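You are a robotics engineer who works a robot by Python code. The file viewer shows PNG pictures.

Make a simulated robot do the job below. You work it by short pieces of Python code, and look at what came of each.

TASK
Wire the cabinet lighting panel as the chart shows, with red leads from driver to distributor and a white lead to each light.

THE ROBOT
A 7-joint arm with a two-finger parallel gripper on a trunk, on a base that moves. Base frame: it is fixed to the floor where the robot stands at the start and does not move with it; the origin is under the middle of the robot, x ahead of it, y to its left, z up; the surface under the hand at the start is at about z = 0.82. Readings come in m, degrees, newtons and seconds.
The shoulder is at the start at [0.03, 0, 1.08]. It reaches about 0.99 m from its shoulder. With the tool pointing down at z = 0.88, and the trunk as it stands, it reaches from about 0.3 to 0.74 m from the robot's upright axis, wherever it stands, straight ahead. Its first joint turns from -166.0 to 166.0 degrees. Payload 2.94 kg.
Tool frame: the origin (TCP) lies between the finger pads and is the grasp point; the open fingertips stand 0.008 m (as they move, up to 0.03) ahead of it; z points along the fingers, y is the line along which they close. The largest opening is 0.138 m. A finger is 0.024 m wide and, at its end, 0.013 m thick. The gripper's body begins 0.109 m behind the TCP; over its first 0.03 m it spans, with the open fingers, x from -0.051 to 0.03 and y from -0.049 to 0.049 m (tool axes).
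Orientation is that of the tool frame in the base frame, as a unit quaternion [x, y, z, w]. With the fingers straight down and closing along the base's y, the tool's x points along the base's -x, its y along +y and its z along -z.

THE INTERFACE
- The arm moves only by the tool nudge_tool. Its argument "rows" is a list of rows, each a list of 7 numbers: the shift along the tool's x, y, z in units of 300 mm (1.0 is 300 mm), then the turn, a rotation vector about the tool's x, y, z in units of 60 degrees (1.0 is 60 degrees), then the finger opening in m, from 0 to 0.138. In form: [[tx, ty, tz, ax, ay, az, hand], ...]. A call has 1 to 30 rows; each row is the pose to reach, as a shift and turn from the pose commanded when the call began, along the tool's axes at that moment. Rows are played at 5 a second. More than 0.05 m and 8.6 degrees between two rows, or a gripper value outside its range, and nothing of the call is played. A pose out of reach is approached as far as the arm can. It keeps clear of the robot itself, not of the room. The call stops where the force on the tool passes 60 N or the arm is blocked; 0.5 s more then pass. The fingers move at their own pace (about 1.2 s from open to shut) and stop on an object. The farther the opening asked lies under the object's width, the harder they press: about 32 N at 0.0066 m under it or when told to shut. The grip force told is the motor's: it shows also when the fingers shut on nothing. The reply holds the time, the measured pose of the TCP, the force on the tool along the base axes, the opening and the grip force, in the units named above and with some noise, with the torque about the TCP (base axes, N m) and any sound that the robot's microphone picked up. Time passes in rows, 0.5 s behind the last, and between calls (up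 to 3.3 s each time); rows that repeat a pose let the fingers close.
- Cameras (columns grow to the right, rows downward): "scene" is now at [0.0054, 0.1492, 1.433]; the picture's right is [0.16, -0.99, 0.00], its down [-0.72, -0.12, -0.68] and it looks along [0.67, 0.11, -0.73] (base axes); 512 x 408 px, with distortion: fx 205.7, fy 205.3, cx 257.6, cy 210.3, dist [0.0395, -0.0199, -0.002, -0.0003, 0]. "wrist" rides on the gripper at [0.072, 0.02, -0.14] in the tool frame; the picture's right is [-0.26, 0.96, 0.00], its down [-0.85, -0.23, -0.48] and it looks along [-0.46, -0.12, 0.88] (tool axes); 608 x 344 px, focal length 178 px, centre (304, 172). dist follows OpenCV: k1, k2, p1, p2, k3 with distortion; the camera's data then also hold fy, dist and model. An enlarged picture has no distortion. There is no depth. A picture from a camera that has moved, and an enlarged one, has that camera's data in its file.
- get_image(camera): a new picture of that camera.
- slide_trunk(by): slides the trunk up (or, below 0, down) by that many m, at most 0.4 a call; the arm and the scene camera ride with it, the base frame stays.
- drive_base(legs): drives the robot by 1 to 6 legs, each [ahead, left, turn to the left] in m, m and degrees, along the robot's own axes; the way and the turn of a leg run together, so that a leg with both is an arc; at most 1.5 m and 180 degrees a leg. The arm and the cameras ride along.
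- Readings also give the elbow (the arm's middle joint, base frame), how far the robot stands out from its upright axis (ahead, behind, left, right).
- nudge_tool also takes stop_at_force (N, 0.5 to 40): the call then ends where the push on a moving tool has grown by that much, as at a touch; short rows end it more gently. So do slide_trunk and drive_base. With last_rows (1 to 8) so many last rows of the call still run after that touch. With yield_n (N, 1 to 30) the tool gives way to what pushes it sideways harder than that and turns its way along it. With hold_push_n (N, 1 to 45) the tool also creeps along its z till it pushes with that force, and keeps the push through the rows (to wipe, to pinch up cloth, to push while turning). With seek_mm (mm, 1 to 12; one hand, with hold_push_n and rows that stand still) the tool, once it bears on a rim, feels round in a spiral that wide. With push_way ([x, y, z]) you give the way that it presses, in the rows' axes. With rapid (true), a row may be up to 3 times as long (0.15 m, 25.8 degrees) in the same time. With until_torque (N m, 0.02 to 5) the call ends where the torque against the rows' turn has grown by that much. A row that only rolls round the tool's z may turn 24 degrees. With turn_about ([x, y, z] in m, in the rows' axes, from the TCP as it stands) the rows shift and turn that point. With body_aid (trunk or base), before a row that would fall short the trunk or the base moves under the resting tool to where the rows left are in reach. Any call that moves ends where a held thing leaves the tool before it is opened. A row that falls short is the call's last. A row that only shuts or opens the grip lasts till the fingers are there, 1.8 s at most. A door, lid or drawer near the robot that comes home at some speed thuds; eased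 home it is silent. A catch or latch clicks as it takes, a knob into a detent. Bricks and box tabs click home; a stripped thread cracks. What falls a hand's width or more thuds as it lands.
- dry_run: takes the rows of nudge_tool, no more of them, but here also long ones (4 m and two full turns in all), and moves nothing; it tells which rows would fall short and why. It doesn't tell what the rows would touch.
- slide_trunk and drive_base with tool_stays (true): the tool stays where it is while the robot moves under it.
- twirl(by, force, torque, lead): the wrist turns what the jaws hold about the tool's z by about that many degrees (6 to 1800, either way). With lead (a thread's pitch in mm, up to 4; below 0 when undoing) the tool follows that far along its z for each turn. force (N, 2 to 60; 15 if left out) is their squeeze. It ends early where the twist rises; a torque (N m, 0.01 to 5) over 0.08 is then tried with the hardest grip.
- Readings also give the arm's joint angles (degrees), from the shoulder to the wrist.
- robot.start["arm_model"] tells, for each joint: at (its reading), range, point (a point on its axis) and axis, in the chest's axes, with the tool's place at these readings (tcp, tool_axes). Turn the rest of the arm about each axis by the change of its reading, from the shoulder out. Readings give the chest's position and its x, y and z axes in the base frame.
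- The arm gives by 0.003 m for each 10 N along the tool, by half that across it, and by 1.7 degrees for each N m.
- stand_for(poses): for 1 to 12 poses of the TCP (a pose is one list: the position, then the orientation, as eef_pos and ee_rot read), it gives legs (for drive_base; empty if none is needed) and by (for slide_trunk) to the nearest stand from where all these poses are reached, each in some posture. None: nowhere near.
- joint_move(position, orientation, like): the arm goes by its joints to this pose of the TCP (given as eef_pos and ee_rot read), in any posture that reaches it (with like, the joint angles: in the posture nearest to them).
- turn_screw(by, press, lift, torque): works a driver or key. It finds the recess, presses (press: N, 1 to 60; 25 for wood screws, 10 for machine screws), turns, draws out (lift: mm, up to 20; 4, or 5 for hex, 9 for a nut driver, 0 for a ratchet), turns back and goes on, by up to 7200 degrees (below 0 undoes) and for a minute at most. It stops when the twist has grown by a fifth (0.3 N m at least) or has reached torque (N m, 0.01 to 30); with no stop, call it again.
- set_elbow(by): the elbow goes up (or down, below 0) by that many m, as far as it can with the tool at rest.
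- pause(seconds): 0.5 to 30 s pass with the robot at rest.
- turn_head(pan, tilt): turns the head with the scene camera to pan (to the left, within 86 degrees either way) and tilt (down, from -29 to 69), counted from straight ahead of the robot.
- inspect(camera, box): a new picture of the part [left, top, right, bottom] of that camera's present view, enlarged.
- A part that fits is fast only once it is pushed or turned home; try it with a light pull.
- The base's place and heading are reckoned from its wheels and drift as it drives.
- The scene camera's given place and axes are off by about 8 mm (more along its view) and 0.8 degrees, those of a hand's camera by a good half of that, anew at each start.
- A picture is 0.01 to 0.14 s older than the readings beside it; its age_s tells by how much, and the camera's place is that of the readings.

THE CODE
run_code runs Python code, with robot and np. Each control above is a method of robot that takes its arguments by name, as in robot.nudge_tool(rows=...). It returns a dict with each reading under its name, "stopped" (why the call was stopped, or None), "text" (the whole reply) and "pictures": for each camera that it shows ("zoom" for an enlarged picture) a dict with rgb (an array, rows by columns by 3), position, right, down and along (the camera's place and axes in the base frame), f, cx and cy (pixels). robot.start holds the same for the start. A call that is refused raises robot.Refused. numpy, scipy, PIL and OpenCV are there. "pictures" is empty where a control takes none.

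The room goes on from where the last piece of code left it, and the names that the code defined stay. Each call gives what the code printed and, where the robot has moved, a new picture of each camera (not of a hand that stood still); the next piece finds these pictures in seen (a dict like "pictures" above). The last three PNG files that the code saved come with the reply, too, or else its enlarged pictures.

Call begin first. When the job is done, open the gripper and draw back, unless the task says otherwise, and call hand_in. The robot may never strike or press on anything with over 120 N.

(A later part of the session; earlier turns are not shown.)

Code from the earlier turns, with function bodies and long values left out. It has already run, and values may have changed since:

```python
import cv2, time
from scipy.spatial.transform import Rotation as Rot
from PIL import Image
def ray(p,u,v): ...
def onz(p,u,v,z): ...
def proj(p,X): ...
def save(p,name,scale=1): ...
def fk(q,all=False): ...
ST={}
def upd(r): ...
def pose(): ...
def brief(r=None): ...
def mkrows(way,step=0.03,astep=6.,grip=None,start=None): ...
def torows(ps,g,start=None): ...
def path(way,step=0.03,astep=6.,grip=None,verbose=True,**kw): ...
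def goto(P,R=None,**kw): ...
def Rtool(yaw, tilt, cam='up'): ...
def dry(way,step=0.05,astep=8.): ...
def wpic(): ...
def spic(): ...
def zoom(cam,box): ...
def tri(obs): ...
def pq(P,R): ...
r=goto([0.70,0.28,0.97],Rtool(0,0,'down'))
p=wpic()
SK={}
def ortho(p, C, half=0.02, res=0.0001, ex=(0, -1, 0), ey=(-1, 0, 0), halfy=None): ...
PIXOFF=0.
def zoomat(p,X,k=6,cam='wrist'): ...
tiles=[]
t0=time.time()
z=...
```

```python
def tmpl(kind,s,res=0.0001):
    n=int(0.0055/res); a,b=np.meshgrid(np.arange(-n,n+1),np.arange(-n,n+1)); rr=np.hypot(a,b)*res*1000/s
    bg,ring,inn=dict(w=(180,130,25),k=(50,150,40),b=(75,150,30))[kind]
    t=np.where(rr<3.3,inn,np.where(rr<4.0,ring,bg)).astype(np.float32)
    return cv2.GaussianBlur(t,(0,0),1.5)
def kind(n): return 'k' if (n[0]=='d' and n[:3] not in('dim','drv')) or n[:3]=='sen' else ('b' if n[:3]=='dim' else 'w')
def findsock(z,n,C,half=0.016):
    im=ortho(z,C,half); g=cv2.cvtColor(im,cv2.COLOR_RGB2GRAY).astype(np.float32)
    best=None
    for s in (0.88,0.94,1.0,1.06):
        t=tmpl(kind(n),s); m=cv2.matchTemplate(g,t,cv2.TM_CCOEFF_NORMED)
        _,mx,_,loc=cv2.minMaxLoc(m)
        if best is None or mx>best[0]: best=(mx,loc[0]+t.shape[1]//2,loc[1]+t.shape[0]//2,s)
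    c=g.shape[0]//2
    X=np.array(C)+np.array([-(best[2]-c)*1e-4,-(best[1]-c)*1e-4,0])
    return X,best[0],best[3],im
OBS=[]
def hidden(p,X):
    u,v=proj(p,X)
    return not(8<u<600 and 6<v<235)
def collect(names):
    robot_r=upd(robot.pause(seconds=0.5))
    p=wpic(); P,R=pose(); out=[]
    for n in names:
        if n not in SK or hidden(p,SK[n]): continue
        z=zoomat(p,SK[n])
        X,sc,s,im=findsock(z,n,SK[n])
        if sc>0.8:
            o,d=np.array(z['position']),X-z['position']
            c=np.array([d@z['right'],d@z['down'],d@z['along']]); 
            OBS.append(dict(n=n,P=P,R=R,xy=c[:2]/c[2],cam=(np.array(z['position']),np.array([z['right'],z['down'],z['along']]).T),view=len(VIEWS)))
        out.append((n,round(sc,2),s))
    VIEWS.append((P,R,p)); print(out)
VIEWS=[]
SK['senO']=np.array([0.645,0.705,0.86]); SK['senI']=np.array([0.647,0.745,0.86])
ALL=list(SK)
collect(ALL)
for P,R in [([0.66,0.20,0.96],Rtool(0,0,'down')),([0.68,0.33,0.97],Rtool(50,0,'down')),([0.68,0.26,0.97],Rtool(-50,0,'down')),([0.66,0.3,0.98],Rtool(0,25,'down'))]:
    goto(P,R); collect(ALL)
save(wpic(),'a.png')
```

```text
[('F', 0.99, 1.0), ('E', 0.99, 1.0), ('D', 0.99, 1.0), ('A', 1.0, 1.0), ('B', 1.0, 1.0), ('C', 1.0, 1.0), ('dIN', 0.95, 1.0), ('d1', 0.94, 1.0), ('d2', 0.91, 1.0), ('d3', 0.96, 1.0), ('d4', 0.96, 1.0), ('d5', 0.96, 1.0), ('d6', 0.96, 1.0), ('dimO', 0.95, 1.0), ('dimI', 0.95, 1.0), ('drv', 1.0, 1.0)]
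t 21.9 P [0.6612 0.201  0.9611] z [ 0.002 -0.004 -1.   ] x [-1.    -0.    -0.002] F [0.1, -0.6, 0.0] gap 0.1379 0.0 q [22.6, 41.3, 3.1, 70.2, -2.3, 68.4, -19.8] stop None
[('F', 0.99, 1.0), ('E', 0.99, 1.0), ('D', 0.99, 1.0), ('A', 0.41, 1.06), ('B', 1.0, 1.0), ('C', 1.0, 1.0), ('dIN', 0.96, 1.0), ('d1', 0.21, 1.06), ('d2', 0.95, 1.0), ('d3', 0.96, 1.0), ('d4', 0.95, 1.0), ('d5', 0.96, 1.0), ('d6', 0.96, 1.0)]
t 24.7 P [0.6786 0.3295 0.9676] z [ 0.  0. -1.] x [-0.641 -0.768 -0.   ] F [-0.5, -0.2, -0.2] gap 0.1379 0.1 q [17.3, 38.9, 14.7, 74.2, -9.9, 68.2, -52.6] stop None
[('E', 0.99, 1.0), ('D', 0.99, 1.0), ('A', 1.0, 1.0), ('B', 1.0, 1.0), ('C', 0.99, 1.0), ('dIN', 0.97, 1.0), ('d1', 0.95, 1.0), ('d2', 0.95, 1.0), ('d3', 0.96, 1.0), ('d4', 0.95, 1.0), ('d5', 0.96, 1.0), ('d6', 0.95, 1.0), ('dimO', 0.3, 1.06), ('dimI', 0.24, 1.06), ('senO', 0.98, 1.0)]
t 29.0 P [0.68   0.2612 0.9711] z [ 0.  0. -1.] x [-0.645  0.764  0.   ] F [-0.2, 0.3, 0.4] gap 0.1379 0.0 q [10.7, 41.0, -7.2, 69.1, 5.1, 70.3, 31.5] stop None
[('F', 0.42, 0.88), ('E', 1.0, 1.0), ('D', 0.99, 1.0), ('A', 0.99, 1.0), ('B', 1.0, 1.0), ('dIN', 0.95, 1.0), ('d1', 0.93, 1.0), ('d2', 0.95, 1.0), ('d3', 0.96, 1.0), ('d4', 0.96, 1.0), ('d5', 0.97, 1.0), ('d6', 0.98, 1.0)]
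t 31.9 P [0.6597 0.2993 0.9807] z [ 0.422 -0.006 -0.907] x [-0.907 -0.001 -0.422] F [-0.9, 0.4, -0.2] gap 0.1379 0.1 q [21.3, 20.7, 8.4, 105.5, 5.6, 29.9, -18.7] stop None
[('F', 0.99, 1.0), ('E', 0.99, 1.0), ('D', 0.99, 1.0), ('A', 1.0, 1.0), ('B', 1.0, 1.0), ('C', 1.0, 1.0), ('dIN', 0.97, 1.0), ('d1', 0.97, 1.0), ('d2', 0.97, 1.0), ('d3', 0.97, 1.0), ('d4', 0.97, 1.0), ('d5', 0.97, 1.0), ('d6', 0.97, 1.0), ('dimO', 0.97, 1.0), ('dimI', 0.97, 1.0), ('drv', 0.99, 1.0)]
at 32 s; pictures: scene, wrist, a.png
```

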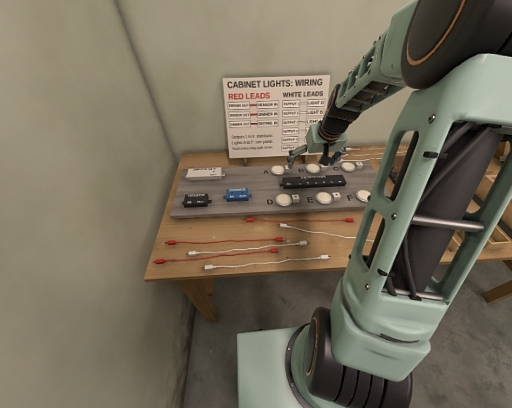

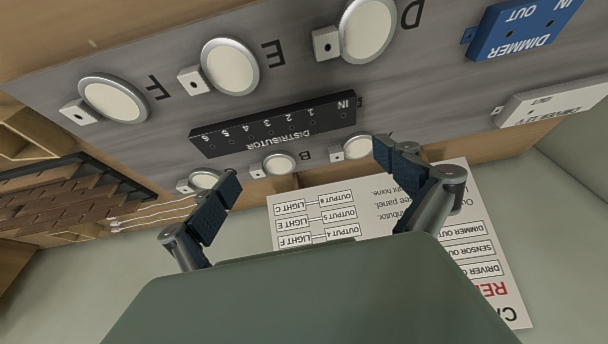

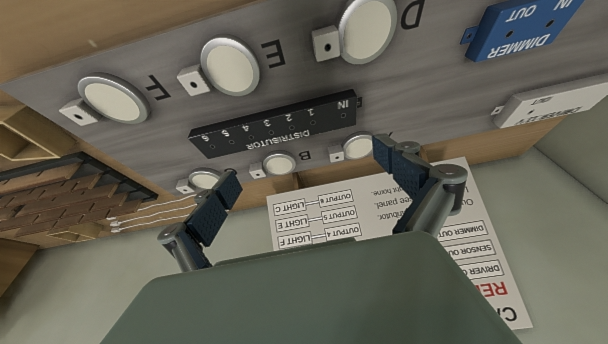

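```python
SK['senO']=findsock(zoomat(VIEWS[2][2],SK['senO']) if False else VIEWS[2][2],'senO',SK['senO'])[0] if False else SK['senO']
for P,R in [([0.66,0.60,0.97],Rtool(0,0,'down')),([0.64,0.68,0.96],Rtool(20,30,'down')),([0.66,0.55,0.98],Rtool(90,25,'down')),([0.62,0.42,0.97],Rtool(-90,25,'down'))]:
    if P[1]==0.42: goto([0.62,0.5,1.0],Rtool(0,0,'down'))
    goto(P,R); collect(ALL)
from scipy.optimize import least_squares
def fit(OBS):
    names=[n for n in ALL if sum(o['n']==n for o in OBS)>=2]
    obs=[o for o in OBS if o['n'] in names]
    def res(x):
        dR=Rot.from_rotvec(x[3:6]).as_matrix(); out=[]
        for o in obs:
            C,M=o['cam']; X=x[6+3*names.index(o['n']):][:3]
            c=(M@dR).T@(X-C-M@x[:3])
            out+=list((c[:2]/c[2]-o['xy'])*c[2]*1000)
        return np.array(out)
    x0=np.concatenate([np.zeros(6)]+[SK[n] for n in names])
    s=least_squares(res,x0,loss='soft_l1',f_scale=0.5)
    rr=res(s.x).reshape(-1,2)
    print('rms',np.sqrt((rr**2).mean()),'t',s.x[:3]*1000,'r',np.degrees(s.x[3:6]))
    for v in sorted(set(o['view'] for o in obs)):
        k=[i for i,o in enumerate(obs) if o['view']==v]; print(v,len(k),rr[k].mean(0),rr[k].std(0))
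    return s.x[:6],{n:s.x[6+3*i:][:3] for i,n in enumerate(names)}
CAL,SK2=fit(OBS)
for n in SK2: print(n,SK2[n])
```

```text
t 35.0 P [0.658  0.6001 0.9692] z [ 0.002 -0.002 -1.   ] x [-1.     0.002 -0.002] F [-0.3, -0.6, -0.1] gap 0.1379 0.1 q [-14.3, 38.6, 6.8, 73.6, -4.6, 68.1, 21.0] stop None
[('E', 1.0, 1.0), ('D', 0.99, 1.0), ('A', 0.49, 0.94), ('dIN', 0.98, 1.0), ('d1', 0.97, 1.0), ('d2', 0.98, 1.0), ('d3', 0.97, 1.0), ('d4', 0.97, 1.0), ('d5', 0.98, 1.0), ('d6', 0.97, 1.0), ('dimO', 0.92, 1.0), ('dimI', 0.95, 1.0), ('drv', 1.0, 1.0), ('senO', 0.96, 1.0), ('senI', 0.95, 1.0)]
t 37.1 P [0.6383 0.6799 0.9612] z [ 0.467  0.177 -0.866] x [-0.814 -0.297 -0.499] F [0.4, 0.0, 0.1] gap 0.1379 0.0 q [-22.9, 23.7, 6.0, 106.4, -16.4, 21.0, 21.2] stop None
[('A', 0.99, 1.0), ('dIN', 0.97, 1.0), ('dimO', 0.97, 1.0), ('dimI', 0.97, 1.0), ('drv', 1.0, 1.0), ('senO', 0.97, 1.0), ('senI', 0.96, 1.0)]
t 40.4 P [0.6606 0.5496 0.9814] z [ 0.     0.418 -0.908] x [ 0.006 -0.908 -0.418] F [-0.7, 0.3, 0.7] gap 0.1379 0.1 q [29.9, 45.2, 52.2, 82.1, -11.1, 61.5, -74.8] stop None
[('dimO', 0.97, 1.0), ('dimI', 0.98, 1.0), ('drv', 1.0, 1.0), ('senO', 0.3, 0.88), ('senI', 0.32, 0.88)]
t 44.5 P [0.62   0.5007 1.001 ] z [ 0.002  0.    -1.   ] x [-1.     0.    -0.002] F [-0.4, 0.0, 0.2] gap 0.1379 0.1 q [6.5, 28.4, 22.3, 87.2, -11.4, 66.4, 17.5] stop None
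t 48.2 P [0.6214 0.4185 0.9686] z [ 0.001 -0.424 -0.906] x [ 0.002  0.906 -0.424] F [-0.1, 0.7, -1.1] gap 0.1379 0.0 q [-15.4, 31.6, -3.3, 89.7, -25.0, 66.4, 114.0] stop None
[('F', 0.46, 1.06), ('E', 0.61, 1.06), ('D', 1.0, 1.0), ('A', 1.0, 1.0), ('B', 0.36, 0.88), ('C', 0.48, 1.06), ('dIN', 0.97, 1.0), ('d1', 0.98, 1.0), ('d2', 0.98, 1.0), ('d3', 0.69, 1.0), ('d4', 0.44, 1.06), ('d5', 0.3, 0.94), ('d6', 0.21, 1.06)]
rms 0.49778555744982317 t [  1.7379   3.8598 -12.4595] r [ 0.2188  0.0765 -0.1077]
0 16 [0.1134 0.5853] [0.3572 0.3279]
1 11 [-0.0179  0.1903] [0.1192 0.1781]
2 13 [ 0.4632 -0.2925] [0.1805 0.1247]
3 11 [-0.4347 -0.0888] [0.0829 0.0501]
4 16 [-0.4688 -0.0691] [1.0398 0.2431]
5 14 [ 0.1052 -0.2387] [0.1926 0.2701]
6 7 [-0.3835  0.1001] [0.1576 0.3416]
7 3 [-0.3592  0.7275] [0.1319 0.0932]
8 5 [ 0.5421 -0.2858] [0.0527 0.1087]
F [0.5948 0.0418 0.8734]
E [0.6012 0.1961 0.8732]
D [0.6072 0.3512 0.8734]
A [0.7872 0.3441 0.8737]
B [0.7812 0.1891 0.8737]
C [0.774  0.0354 0.8745]
dIN [0.6977 0.3616 0.8735]
d1 [0.6959 0.3167 0.8738]
d2 [0.6947 0.2847 0.8737]
d3 [0.6936 0.2527 0.8735]
d4 [0.6923 0.2207 0.8735]
d5 [0.691  0.1887 0.8735]
d6 [0.6898 0.1567 0.8735]
dimO [0.6495 0.5487 0.8735]
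dimI [0.6511 0.5886 0.8735]
drv [0.7888 0.6629 0.874 ]
senO [0.6362 0.7042 0.8743]
senI [0.6382 0.7444 0.8728]
at 49 s; pictures: scene, wrist, 187_zoom.png, 188_zoom.png, 189_zoom.png
```

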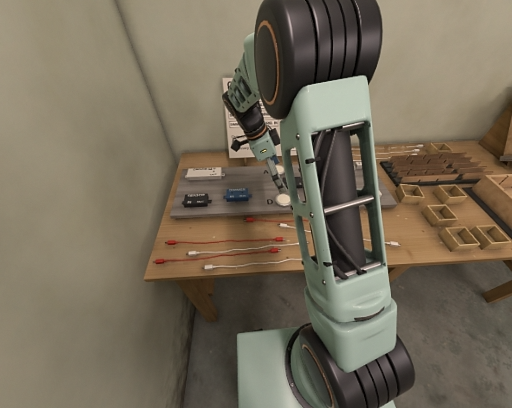

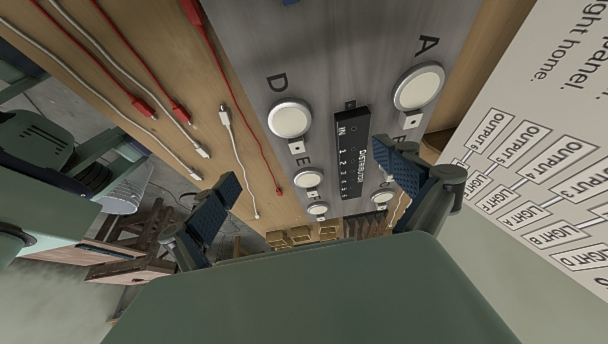

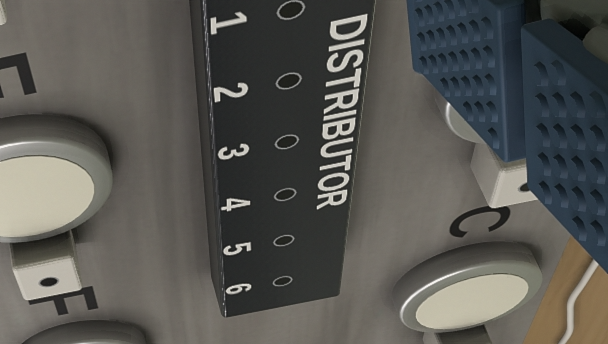

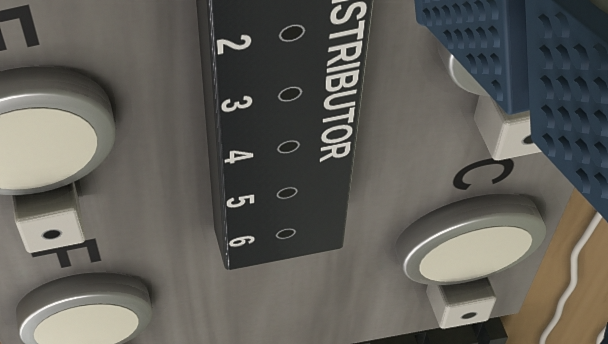

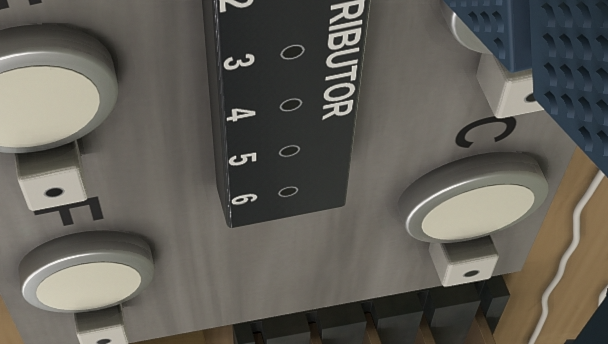

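```python
def blank(): Image.new('RGB',(8,8)).save('n.png')
for P,R,pp in VIEWS:
    print(R.T@(pp['position']-P), R.T@pp['along'], pp['f'],pp['cx'],pp['cy'])
def fit2(OBS,usef=True,usek=False,sv=0.5):
    names=[n for n in ALL if sum(o['n']==n for o in OBS)>=2]
    obs=[o for o in OBS if o['n'] in names]
    vs=sorted(set(o['view'] for o in obs)); nv=len(vs)
    def res(x):
        dR=Rot.from_rotvec(x[3:6]).as_matrix(); out=[]
        for o in obs:
            C,M=o['cam']; X=x[10+3*names.index(o['n']):][:3]
            dv=x[10+3*len(names)+6*vs.index(o['view']):][:6]
            c=(Rot.from_rotvec(dv[3:]).as_matrix()@M@dR).T@(X-C-dv[:3]-M@x[:3])
            xy=c[:2]/c[2]; xy=xy*(1+x[6]+x[7]*(xy@xy))+x[8:10]
            out+=list((xy-o['xy'])*c[2]*1000/0.1)
        dv=x[10+3*len(names):].reshape(-1,6)
        return np.concatenate([out,(dv[:,:3]*1000/sv).ravel(),(np.degrees(dv[:,3:])/0.1).ravel(),[x[6]*(10 if usef else 1e6)],x[7:10]*(10 if usek else 1e6)])
    x0=np.concatenate([np.zeros(10)]+[SK2[n] for n in names]+[np.zeros(6*nv)])
    s=least_squares(res,x0,x_scale='jac')
    rr=res(s.x)[:2*len(obs)].reshape(-1,2)*0.1
    print('cost',s.cost,'rms',np.sqrt((rr**2).mean()),'t',s.x[:3]*1000,'r',np.degrees(s.x[3:6]),'f,k,c',s.x[6:10])
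    dv=s.x[10+3*len(names):].reshape(-1,6)
    print(np.c_[dv[:,:3]*1000,np.degrees(dv[:,3:])].round(2))
    S_={n:s.x[10+3*i:][:3] for i,n in enumerate(names)}
    print('z',np.array([S_[n][2] for n in names]))
    return s.x[:10],S_
a=fit2(OBS,False); b=fit2(OBS,True); c=fit2(OBS,True,True)
blank()
```

```text
[ 0.0721  0.0185 -0.1406] [-0.4588 -0.1246  0.8798] 177.7 304.0 172.0
[ 0.0718  0.0183 -0.1393] [-0.4595 -0.1255  0.8792] 177.7 304.0 172.0
[ 0.0724  0.0175 -0.1422] [-0.4595 -0.125   0.8794] 177.7 304.0 172.0
[ 0.0706  0.0197 -0.1408] [-0.4579 -0.1257  0.88  ] 177.7 304.0 172.0
[ 0.0714  0.0193 -0.1413] [-0.4594 -0.1246  0.8794] 177.7 304.0 172.0
[ 0.0716  0.0187 -0.1409] [-0.4586 -0.1245  0.8798] 177.7 304.0 172.0
[ 0.0704  0.0192 -0.1398] [-0.4602 -0.1249  0.8789] 177.7 304.0 172.0
[ 0.0739  0.019  -0.1419] [-0.459  -0.1239  0.8798] 177.7 304.0 172.0
[ 0.0714  0.0195 -0.1414] [-0.4576 -0.1252  0.8803] 177.7 304.0 172.0
cost 18.67437290008805 rms 0.027017413419830705 t [  1.6307   3.4839 -11.5152] r [ 0.3105 -0.0001 -0.0887] f,k,c [ 0.  0. -0. -0.]
[[ 0.33  0.12  0.86 -0.01 -0.01 -0.04]
 [-0.06 -0.16  0.52  0.03  0.03  0.01]
 [-0.82  0.58 -0.24 -0.01  0.04 -0.01]
 [-0.16 -0.42 -0.25 -0.03  0.06 -0.01]
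 [ 0.25 -0.25 -1.28 -0.06  0.   -0.  ]
 [-0.19  0.24  0.37  0.05 -0.03  0.  ]
 [-0.14 -0.47  0.23 -0.01  0.02  0.03]
 [ 0.48  0.35 -0.01  0.03 -0.03 -0.01]
 [ 0.31  0.   -0.2  -0.04 -0.03  0.02]]
z [0.8726 0.8724 0.8725 0.8724 0.8723 0.8724 0.8725 0.8725 0.8724 0.8724 0.8724 0.8725 0.8725 0.8726 0.8727 0.8726 0.8728 0.873 ]
cost 18.160317044735656 rms 0.026315547408221656 t [  1.6234   3.3992 -11.6951] r [ 0.3009 -0.0026 -0.0836] f,k,c [ 0.0009  0.     -0.     -0.    ]
[[ 0.36  0.13  0.86 -0.01 -0.   -0.04]
 [-0.04 -0.15  0.53  0.03  0.03  0.01]
 [-0.83  0.55 -0.25  0.    0.04 -0.  ]
 [-0.15 -0.44 -0.25 -0.03  0.06 -0.01]
 [ 0.24 -0.24 -1.27 -0.06  0.01 -0.  ]
 [-0.22  0.25  0.34  0.05 -0.04  0.  ]
 [-0.08 -0.47  0.19 -0.01  0.02  0.02]
 [ 0.45  0.34  0.02  0.03 -0.02 -0.03]
 [ 0.29  0.04 -0.17 -0.03 -0.03  0.03]]
z [0.8725 0.8724 0.8724 0.8723 0.8723 0.8724 0.8724 0.8724 0.8723 0.8724 0.8724 0.8724 0.8724 0.8726 0.8726 0.8726 0.8728 0.873 ]
cost 17.414440342328156 rms 0.025294458423036605 t [  1.5685   3.3326 -11.4491] r [ 0.359  -0.0089 -0.0926] f,k,c [ 0.0006  0.0003 -0.0004 -0.001 ]
[[ 0.34  0.13  0.86  0.   -0.02 -0.03]
 [-0.03 -0.18  0.53  0.05  0.02  0.03]
 [-0.82  0.55 -0.27  0.02  0.03  0.  ]
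 [-0.14 -0.42 -0.25 -0.02  0.06 -0.  ]
 [ 0.27 -0.23 -1.24 -0.05  0.01  0.  ]
 [-0.22  0.25  0.31  0.03 -0.04 -0.01]
 [-0.09 -0.47  0.18 -0.03  0.03  0.  ]
 [ 0.42  0.32  0.    0.02 -0.01 -0.05]
 [ 0.27  0.06 -0.12 -0.03 -0.03  0.03]]
z [0.8725 0.8723 0.8724 0.8723 0.8723 0.8724 0.8724 0.8724 0.8723 0.8723 0.8723 0.8723 0.8723 0.8725 0.8725 0.8724 0.8726 0.8729]
at 49 s; pictures: n.png
```

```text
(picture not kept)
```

```python
CAL=a[0][:6]; SK.update(a[1])
for i in range(6):
    r=upd(robot.pause(seconds=0.5)); pp=wpic()
    print(r['time_s'],r['eef_pos'],r['ee_rot'],pp['position'],r['chest position'],r['joint angles'],r['contact_force'])
for i in range(4):
    r=upd(robot.nudge_tool(rows=[[0,0,0,0,0,0,0.138]])); pp=wpic()
    print(r['time_s'],r['eef_pos'],r['ee_rot'],pp['position'],r['chest position'],r['joint angles'],r['contact_force'])
for v in range(len(VIEWS)):
    print(v,np.array([o['cam'][0] for o in OBS if o['view']==v]).std(0))
blank()
```

```text
49.2 [0.6213, 0.4187, 0.9686] [0.69, 0.69, -0.154, 0.154] [0.6409 0.5435 1.0662] [0.0692, 0.4186, 1.0791] [-15.4, 31.6, -3.3, 89.8, -25.0, 66.4, 113.8] [-0.6, -0.9, -0.9]
49.7 [0.6213, 0.4187, 0.9686] [0.69, 0.69, -0.154, 0.154] [0.6409 0.5435 1.0662] [0.0692, 0.4186, 1.0791] [-15.4, 31.6, -3.3, 89.8, -25.0, 66.4, 113.8] [0.6, 0.5, -1.1]
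50.2 [0.6213, 0.4188, 0.9686] [0.69, 0.69, -0.154, 0.154] [0.6409 0.5435 1.0662] [0.0692, 0.4186, 1.0791] [-15.4, 31.6, -3.3, 89.8, -25.0, 66.4, 113.8] [-0.2, 0.5, -0.2]
50.7 [0.6213, 0.4187, 0.9686] [0.69, 0.69, -0.154, 0.154] [0.6409 0.5435 1.0662] [0.0692, 0.4186, 1.0791] [-15.4, 31.6, -3.3, 89.8, -25.0, 66.4, 113.8] [-0.8, -0.3, 0.5]
51.2 [0.6213, 0.4187, 0.9686] [0.69, 0.69, -0.154, 0.154] [0.6409 0.5435 1.0662] [0.0692, 0.4186, 1.0791] [-15.4, 31.6, -3.3, 89.8, -25.0, 66.4, 113.8] [0.0, -0.2, 0.4]
51.7 [0.6213, 0.4187, 0.9686] [0.69, 0.69, -0.154, 0.154] [0.6409 0.5435 1.0662] [0.0692, 0.4186, 1.0791] [-15.4, 31.6, -3.3, 89.8, -25.0, 66.4, 113.8] [0.5, -1.1, 0.5]
52.0 [0.6213, 0.4187, 0.9686] [0.69, 0.69, -0.154, 0.154] [0.6409 0.5435 1.0662] [0.0692, 0.4186, 1.0791] [-15.4, 31.6, -3.3, 89.8, -25.0, 66.4, 113.8] [-0.1, 0.2, -0.7]
52.3 [0.6213, 0.4188, 0.9686] [0.69, 0.69, -0.154, 0.154] [0.6409 0.5435 1.0662] [0.0692, 0.4186, 1.0791] [-15.4, 31.6, -3.3, 89.8, -25.0, 66.4, 113.8] [0.1, 0.3, 0.7]
52.6 [0.6213, 0.4187, 0.9686] [0.69, 0.69, -0.154, 0.154] [0.6409 0.5435 1.0662] [0.0692, 0.4186, 1.0791] [-15.4, 31.6, -3.3, 89.8, -25.0, 66.4, 113.8] [0.7, -0.1, 0.0]
52.9 [0.6213, 0.4187, 0.9686] [0.69, 0.69, -0.154, 0.154] [0.6409 0.5435 1.0662] [0.0692, 0.4186, 1.0791] [-15.4, 31.6, -3.3, 89.8, -25.0, 66.4, 113.8] [-0.3, -0.1, 0.1]
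0 [0. 0. 0.]
1 [0. 0. 0.]
2 [0. 0. 0.]
3 [0. 0. 0.]
4 [0. 0. 0.]
5 [0. 0. 0.]
6 [0. 0. 0.]
7 [0. 0. 0.]
8 [0. 0. 0.]
at 53 s; pictures: scene, wrist, n.png
```

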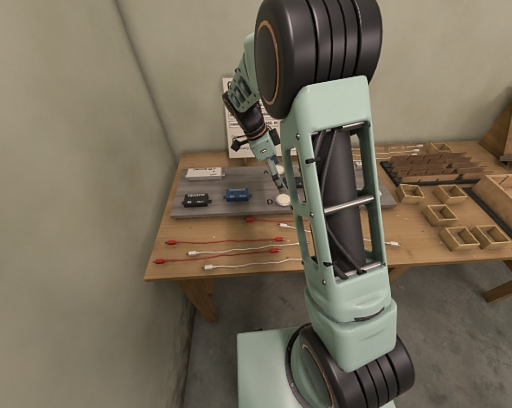

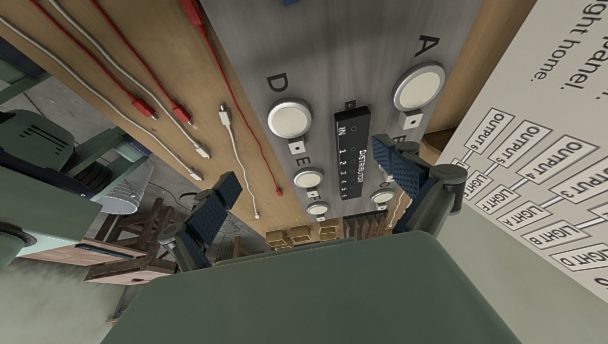

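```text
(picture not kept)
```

```python
dRc=Rot.from_rotvec(CAL[3:6]).as_matrix()
def fixcam(p):
    p=dict(p); M=np.array([p['right'],p['down'],p['along']]).T
    U,_,Vt=np.linalg.svd(M); M=U@Vt
    p['position']=np.array(p['position'])+M@CAL[:3]; M=M@dRc
    p['right'],p['down'],p['along']=M[:,0],M[:,1],M[:,2]; p['M']=M
    return p
def wpic(): return fixcam(robot.get_image(camera='wrist')['pictures']['wrist'])
def zoom(cam,box):
    z=robot.inspect(camera=cam,box=[float(b) for b in box])['pictures']['zoom']
    return fixcam(z) if cam=='wrist' else z
cs=[(R.T@(fixcam(pp)['position']-P), R.T@fixcam(pp)['M']) for P,R,pp in VIEWS]
CT=np.mean([c[0] for c in cs],0); CM=Rot.from_matrix([c[1] for c in cs]).mean().as_matrix()
print(CT,CM)
goto([0.52,0.38,0.93],Rtool(0,0,'down'))
p1=wpic(); save(p1,'a.png',2)
```

```text
[ 0.0736  0.0211 -0.1527] [[-0.261  -0.8517 -0.4544]
 [ 0.9653 -0.2298 -0.1236]
 [ 0.0009 -0.4709  0.8822]]
t 56.6 P [0.5198 0.3797 0.932 ] z [-0.006  0.002 -1.   ] x [-1.    -0.006  0.006] F [-0.1, -0.3, 0.7] gap 0.1379 0.1 q [22.0, 18.6, 20.0, 114.7, -8.3, 48.4, 2.0] stop None
at 57 s; pictures: scene, wrist, a.png
```

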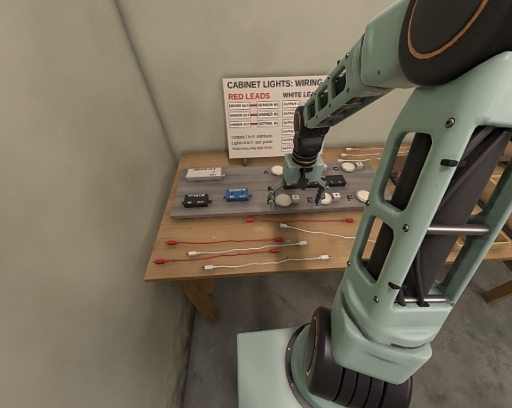

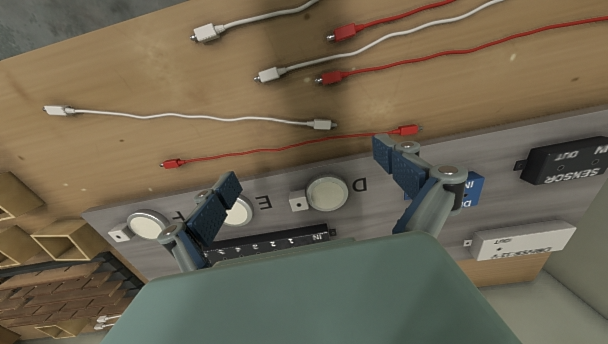

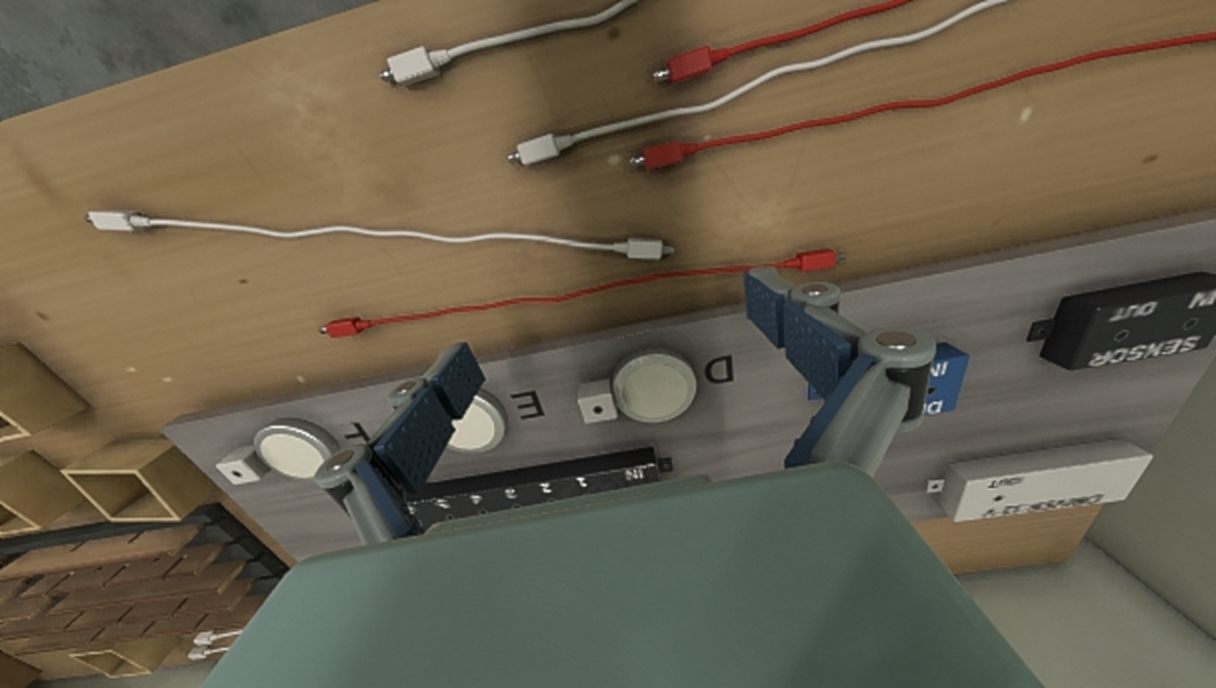

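```python
X=onz(p1,268,75,0.835); print(X)
zA=zoomat(p1,X)
zA2=zoomat(p1,onz(p1,307,17,0.83))
goto([0.46,0.36,0.92],Rtool(0,25,'down'))
p2=wpic(); zB=zoomat(p2,X); zB2=zoomat(p2,onz(p1,307,17,0.83))
def stack(ims,cols=2,name='a.png',scale=1):
    ims=[np.array(i['rgb'] if isinstance(i,dict) else i).astype(np.uint8) for i in ims]
    while len(ims)%cols: ims.append(np.zeros_like(ims[0]))
    im=Image.fromarray(np.vstack([np.hstack(ims[i:i+cols]) for i in range(0,len(ims),cols)]))
    if scale!=1: im=im.resize((int(im.width*scale),int(im.height*scale)),Image.LANCZOS)
    im.save(name)
stack([zA,zB,zA2,zB2])
```

```text
[0.4321 0.3603 0.835 ]
t 58.1 P [0.461  0.3611 0.9183] z [ 0.422  0.004 -0.907] x [-0.907  0.001 -0.422] F [-0.3, 0.6, 0.1] gap 0.1379 0.1 q [36.8, 0.2, 24.1, 146.8, 32.8, 10.3, -44.2] stop None
at 58 s; pictures: scene, wrist, a.png
```

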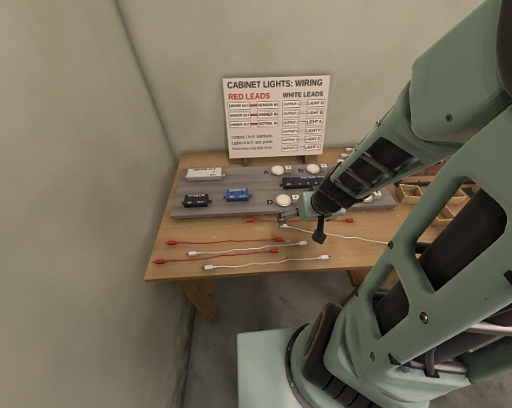

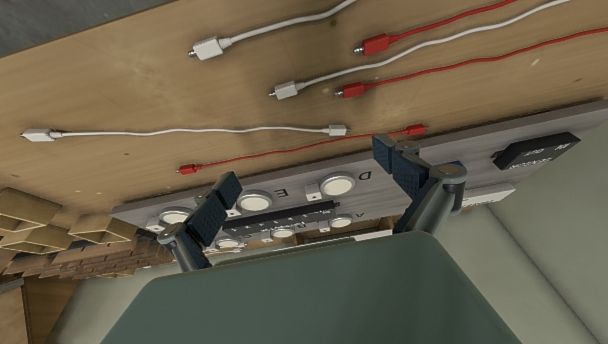

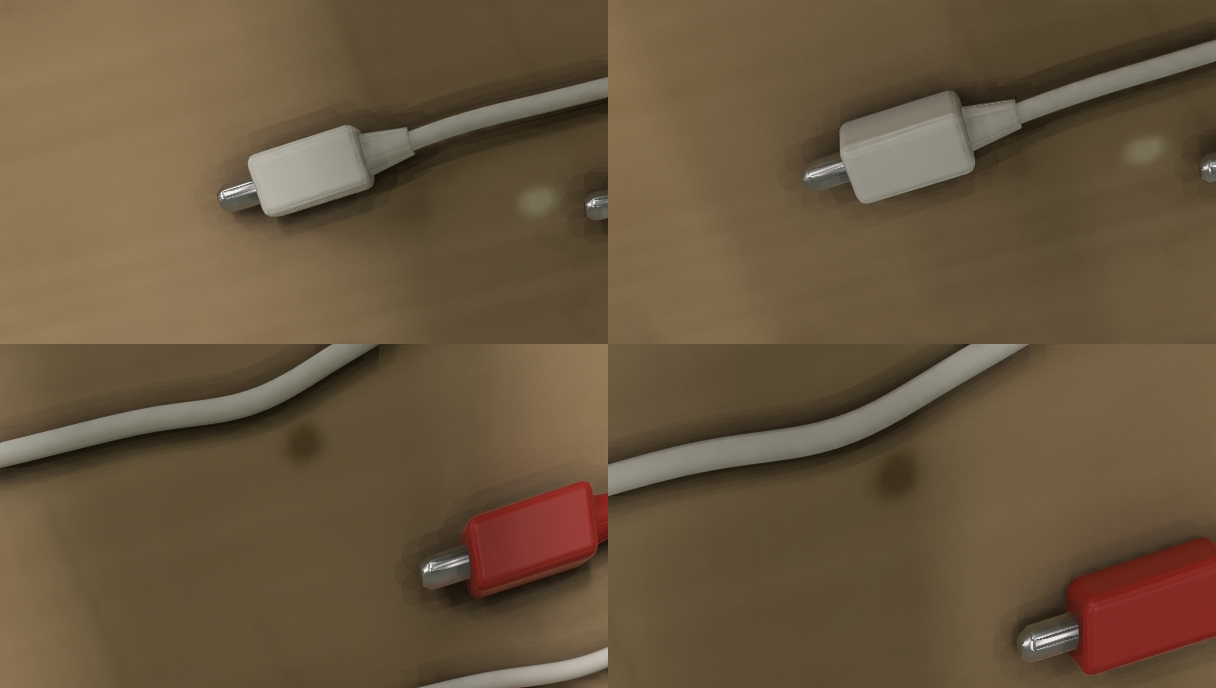

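```python
print('spot',tri([(zA2,303,444-344),(zB2,895-608,477-344)]))
print('spot2',tri([(zA,538,200),(zB,1144-608,150)]))
print('pin tip',tri([(zA,219,199),(zB,804-608,181)]))
print('boot end',tri([(zA,412,142),(zB,1019-608,114)]))
print('red tip',tri([(zA2,423,575-344),(zB2,1018-608,643-344)]))
stack([ortho(zA,[0.432,0.362,0.838],0.035,halfy=0.018),ortho(zB,[0.432,0.362,0.838],0.035,halfy=0.018),ortho(zA,[0.432,0.362,0.844],0.035,halfy=0.018),ortho(zB,[0.432,0.362,0.844],0.035,halfy=0.018)])
```

```text
spot (array([0.3871, 0.421 , 0.8197]), [0.0004, 0.0004])
spot2 (array([0.4495, 0.4052, 0.8198]), [0.0005, 0.0005])
pin tip (array([0.4317, 0.3393, 0.8272]), [0.0003, 0.0003])
boot end (array([0.4321, 0.3823, 0.8256]), [0.0003, 0.0003])
red tip (array([0.4137, 0.4385, 0.8242]), [0.0005, 0.0005])
at 58 s; pictures: a.png
```

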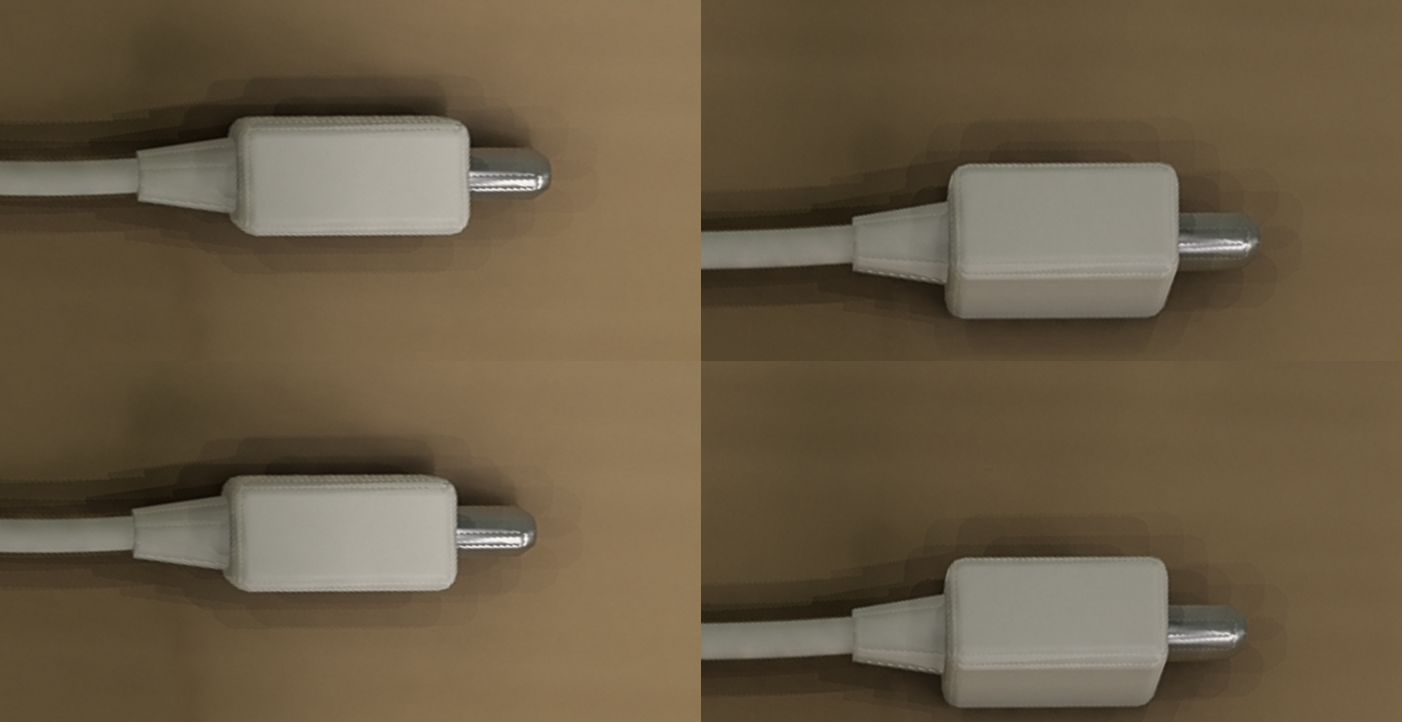

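```python
from PIL import ImageDraw
MASK=np.ones((344,608),np.uint8)
cv2.fillPoly(MASK,[np.array([[100,344],[145,277],[185,266],[440,228],[525,344]])],0)
def topmap(ps,C=(0.62,0.42,0.826),hy=0.5,hx=0.3,res=0.0008,name='a.png',grid=0.05):
    acc=None
    for p in ps:
        im=ortho(p,C,hy,res,halfy=hx).astype(float)
        q=dict(p); H,W=p['rgb'].shape[:2]
        m=np.ones((H,W),np.uint8) if 'dist' in p or p['f']>180 else MASK
        q['rgb']=np.dstack([m*255]*3); w=ortho(q,C,hy,res,halfy=hx)[...,0]>250
        n=im.shape[1]//2; mm=im.shape[0]//2
        a,b=np.meshgrid(np.arange(-n,n+1)*res,np.arange(-mm,mm+1)*res)
        d=np.hypot(C[1]-a-p['position'][1],C[0]-b-p['position'][0]); d[~w]=9
        if acc is None: acc,D=im,d; acc[~w]=0
        else:
            k=d<D; acc[k]=im[k]; D=np.minimum(D,d)
    I=Image.fromarray(acc.astype(np.uint8)); dr=ImageDraw.Draw(I)
    for y in np.arange(np.ceil((C[1]-hy)/grid)*grid,C[1]+hy,grid):
        u=n+(C[1]-y)/res; dr.line([u,0,u,8],fill='yellow'); dr.text((u-10,9),'%.2f'%y,fill='yellow')
        for x in np.arange(np.ceil((C[0]-hx)/grid)*grid,C[0]+hx,grid):
            v=mm+(C[0]-x)/res; dr.ellipse([u-1,v-1,u+1,v+1],fill='yellow')
    for x in np.arange(np.ceil((C[0]-hx)/grid)*grid,C[0]+hx,grid):
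        v=mm+(C[0]-x)/res; dr.line([0,v,8,v],fill='yellow'); dr.text((10,v-5),'%.2f'%x,fill='yellow')
    I.save(name)
ps=[]
for y in (0.2,0.45,0.68):
    goto([0.60,y,1.03],Rtool(0,-8,'down')); ps.append(wpic())
topmap(ps,C=(0.58,0.42,0.826),hx=0.27)
```

```text
t 60.5 P [0.596  0.1986 1.0308] z [-0.134  0.002 -0.991] x [-0.991  0.006  0.134] F [-0.4, -0.2, 0.1] gap 0.1379 0.1 q [30.3, 34.8, 13.7, 70.9, -10.3, 82.7, -16.6] stop None
t 62.9 P [0.602  0.4512 1.0289] z [-0.14  -0.003 -0.99 ] x [-0.99   0.008  0.14 ] F [-0.7, 0.8, 0.4] gap 0.1379 0.0 q [9.7, 29.0, 19.8, 81.5, -8.7, 79.1, 10.7] stop None
t 65.0 P [0.5973 0.6806 1.0311] z [-0.14  -0.004 -0.99 ] x [-0.99  0.    0.14] F [0.2, 0.0, 0.1] gap 0.1379 0.1 q [-14.4, 39.4, 21.8, 64.4, -9.6, 85.3, 33.3] stop None
at 65 s; pictures: scene, wrist, a.png
```

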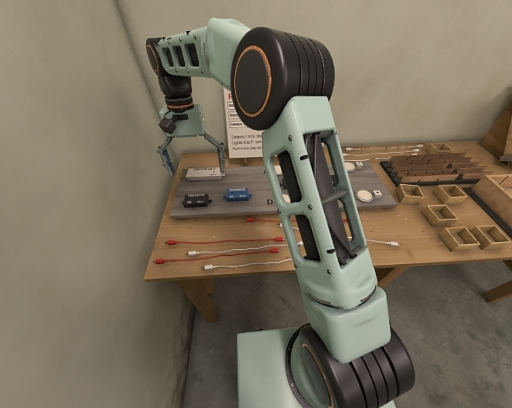

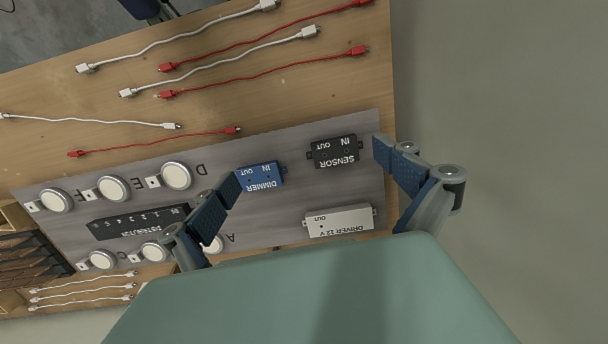

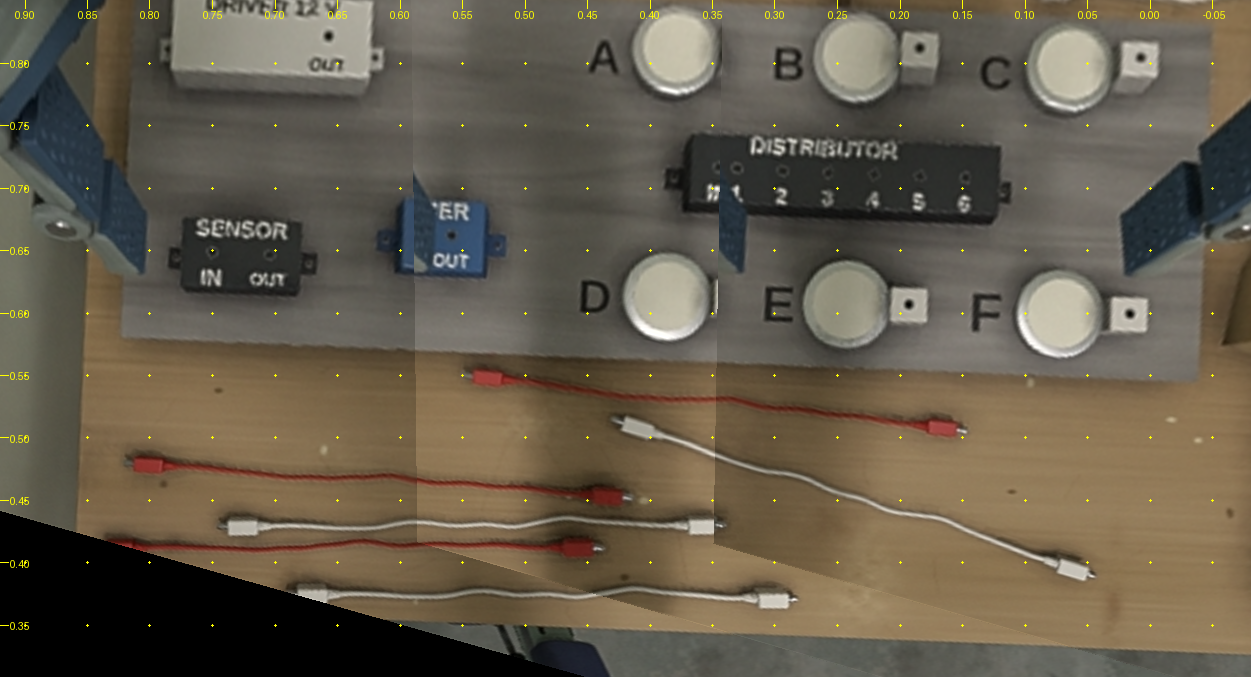

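```python
goto([0.5,0.25,1.0],Rtool(0,0,'down'),grip=0.012)
Rp=Rtool(-90,55,'up')
dry([([0.47,0.08,0.92],Rp),([0.47,0.08,0.85],Rp)])
goto([0.47,0.08,0.92],Rp)
goto([0.47,0.08,0.865],Rp)
r=goto([0.47,0.08,0.84],Rp,step=0.001,stop_at_force=2.5)
print(r['text'])
r=upd(robot.pause(seconds=0.6)); brief()
p=wpic(); z=zoom('wrist',[255,130,357,188]); save(z,'a.png',1.5)
```

```text
t 68.5 P [0.5035 0.2493 0.9972] z [-0.006  0.012 -1.   ] x [-1.    -0.012  0.006] F [0.1, 0.4, -0.6] gap 0.0117 0.1 q [31.4, 14.7, 10.1, 106.5, -2.3, 59.5, -21.4] stop None
every row is in reach
t 72.2 P [0.4686 0.0774 0.9215] z [-0.001 -0.824 -0.567] x [-0.001 -0.567  0.824] F [0.3, -0.1, 0.0] gap 0.0117 0.0 q [17.1, 29.3, 0.1, 125.2, -88.4, 51.8, -31.5] stop None
t 73.1 P [0.4701 0.0804 0.8648] z [ 0.001 -0.819 -0.574] x [-0.002 -0.574  0.819] F [-0.8, 0.5, -0.5] gap 0.0117 0.1 q [17.5, 37.9, 1.0, 124.1, -93.9, 52.2, -22.1] stop None
!! stopped: stopped in row 22: the force on the tool changed by as much as was asked; the commanded pose now lies on the row's line, as far along as the tool got err 0.0065 0.2
t 78.0 P [0.472  0.0812 0.8461] z [ 0.002 -0.818 -0.575] x [-0.003 -0.575  0.818] F [1.1, -0.1, 1.6] gap 0.0117 0.0 q [17.3, 40.8, 0.6, 123.4, -95.6, 52.1, -19.2] stop stopped in row 22: the force on the tool changed by as much as was asked; the commanded pose now lies on the row's line, as far along as the tool got
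time_s: 78.0
eef_pos: [0.472, 0.0812, 0.8461]
ee_rot: [-0.627, 0.628, -0.327, -0.325]
contact_force: [1.1, -0.1, 1.6]
ft_torque: [-0.02, 0.0, -0.01]
finger_gap: 0.0117
finger_force: 0.0
joint angles: [17.3, 40.8, 0.6, 123.4, -95.6, 52.1, -19.2]
elbow: [0.3473, 0.3365, 1.3322]
joints allow a turn about the tool's z of: [190.0, -150.0]
trunk travel left (down, up): [-0.3, 0.154]
robot x, y, heading: [0.0674, 0.4165, -0.5]
stands out: [0.451, 0.283, 0.283, 0.364]
chest position: [0.0697, 0.4191, 1.0803]
chest axes: [[1.0, -0.0067, 0.0], [0.0067, 1.0, -0.0001], [0.0, 0.0001, 1.0]]
head pan, tilt: [-4.9, 47.9]
stopped in row 22: the force on the tool changed by as much as was asked; the commanded pose now lies on the row's line, as far along as the tool got
t 78.6 P [0.4721 0.0812 0.8461] z [ 0.001 -0.819 -0.574] x [-0.002 -0.574  0.819] F [1.2, -0.7, 1.2] gap 0.0117 0.1 q [17.3, 40.8, 0.6, 123.4, -95.6, 52.1, -19.3] stop None
at 79 s; pictures: scene, wrist, a.png
```

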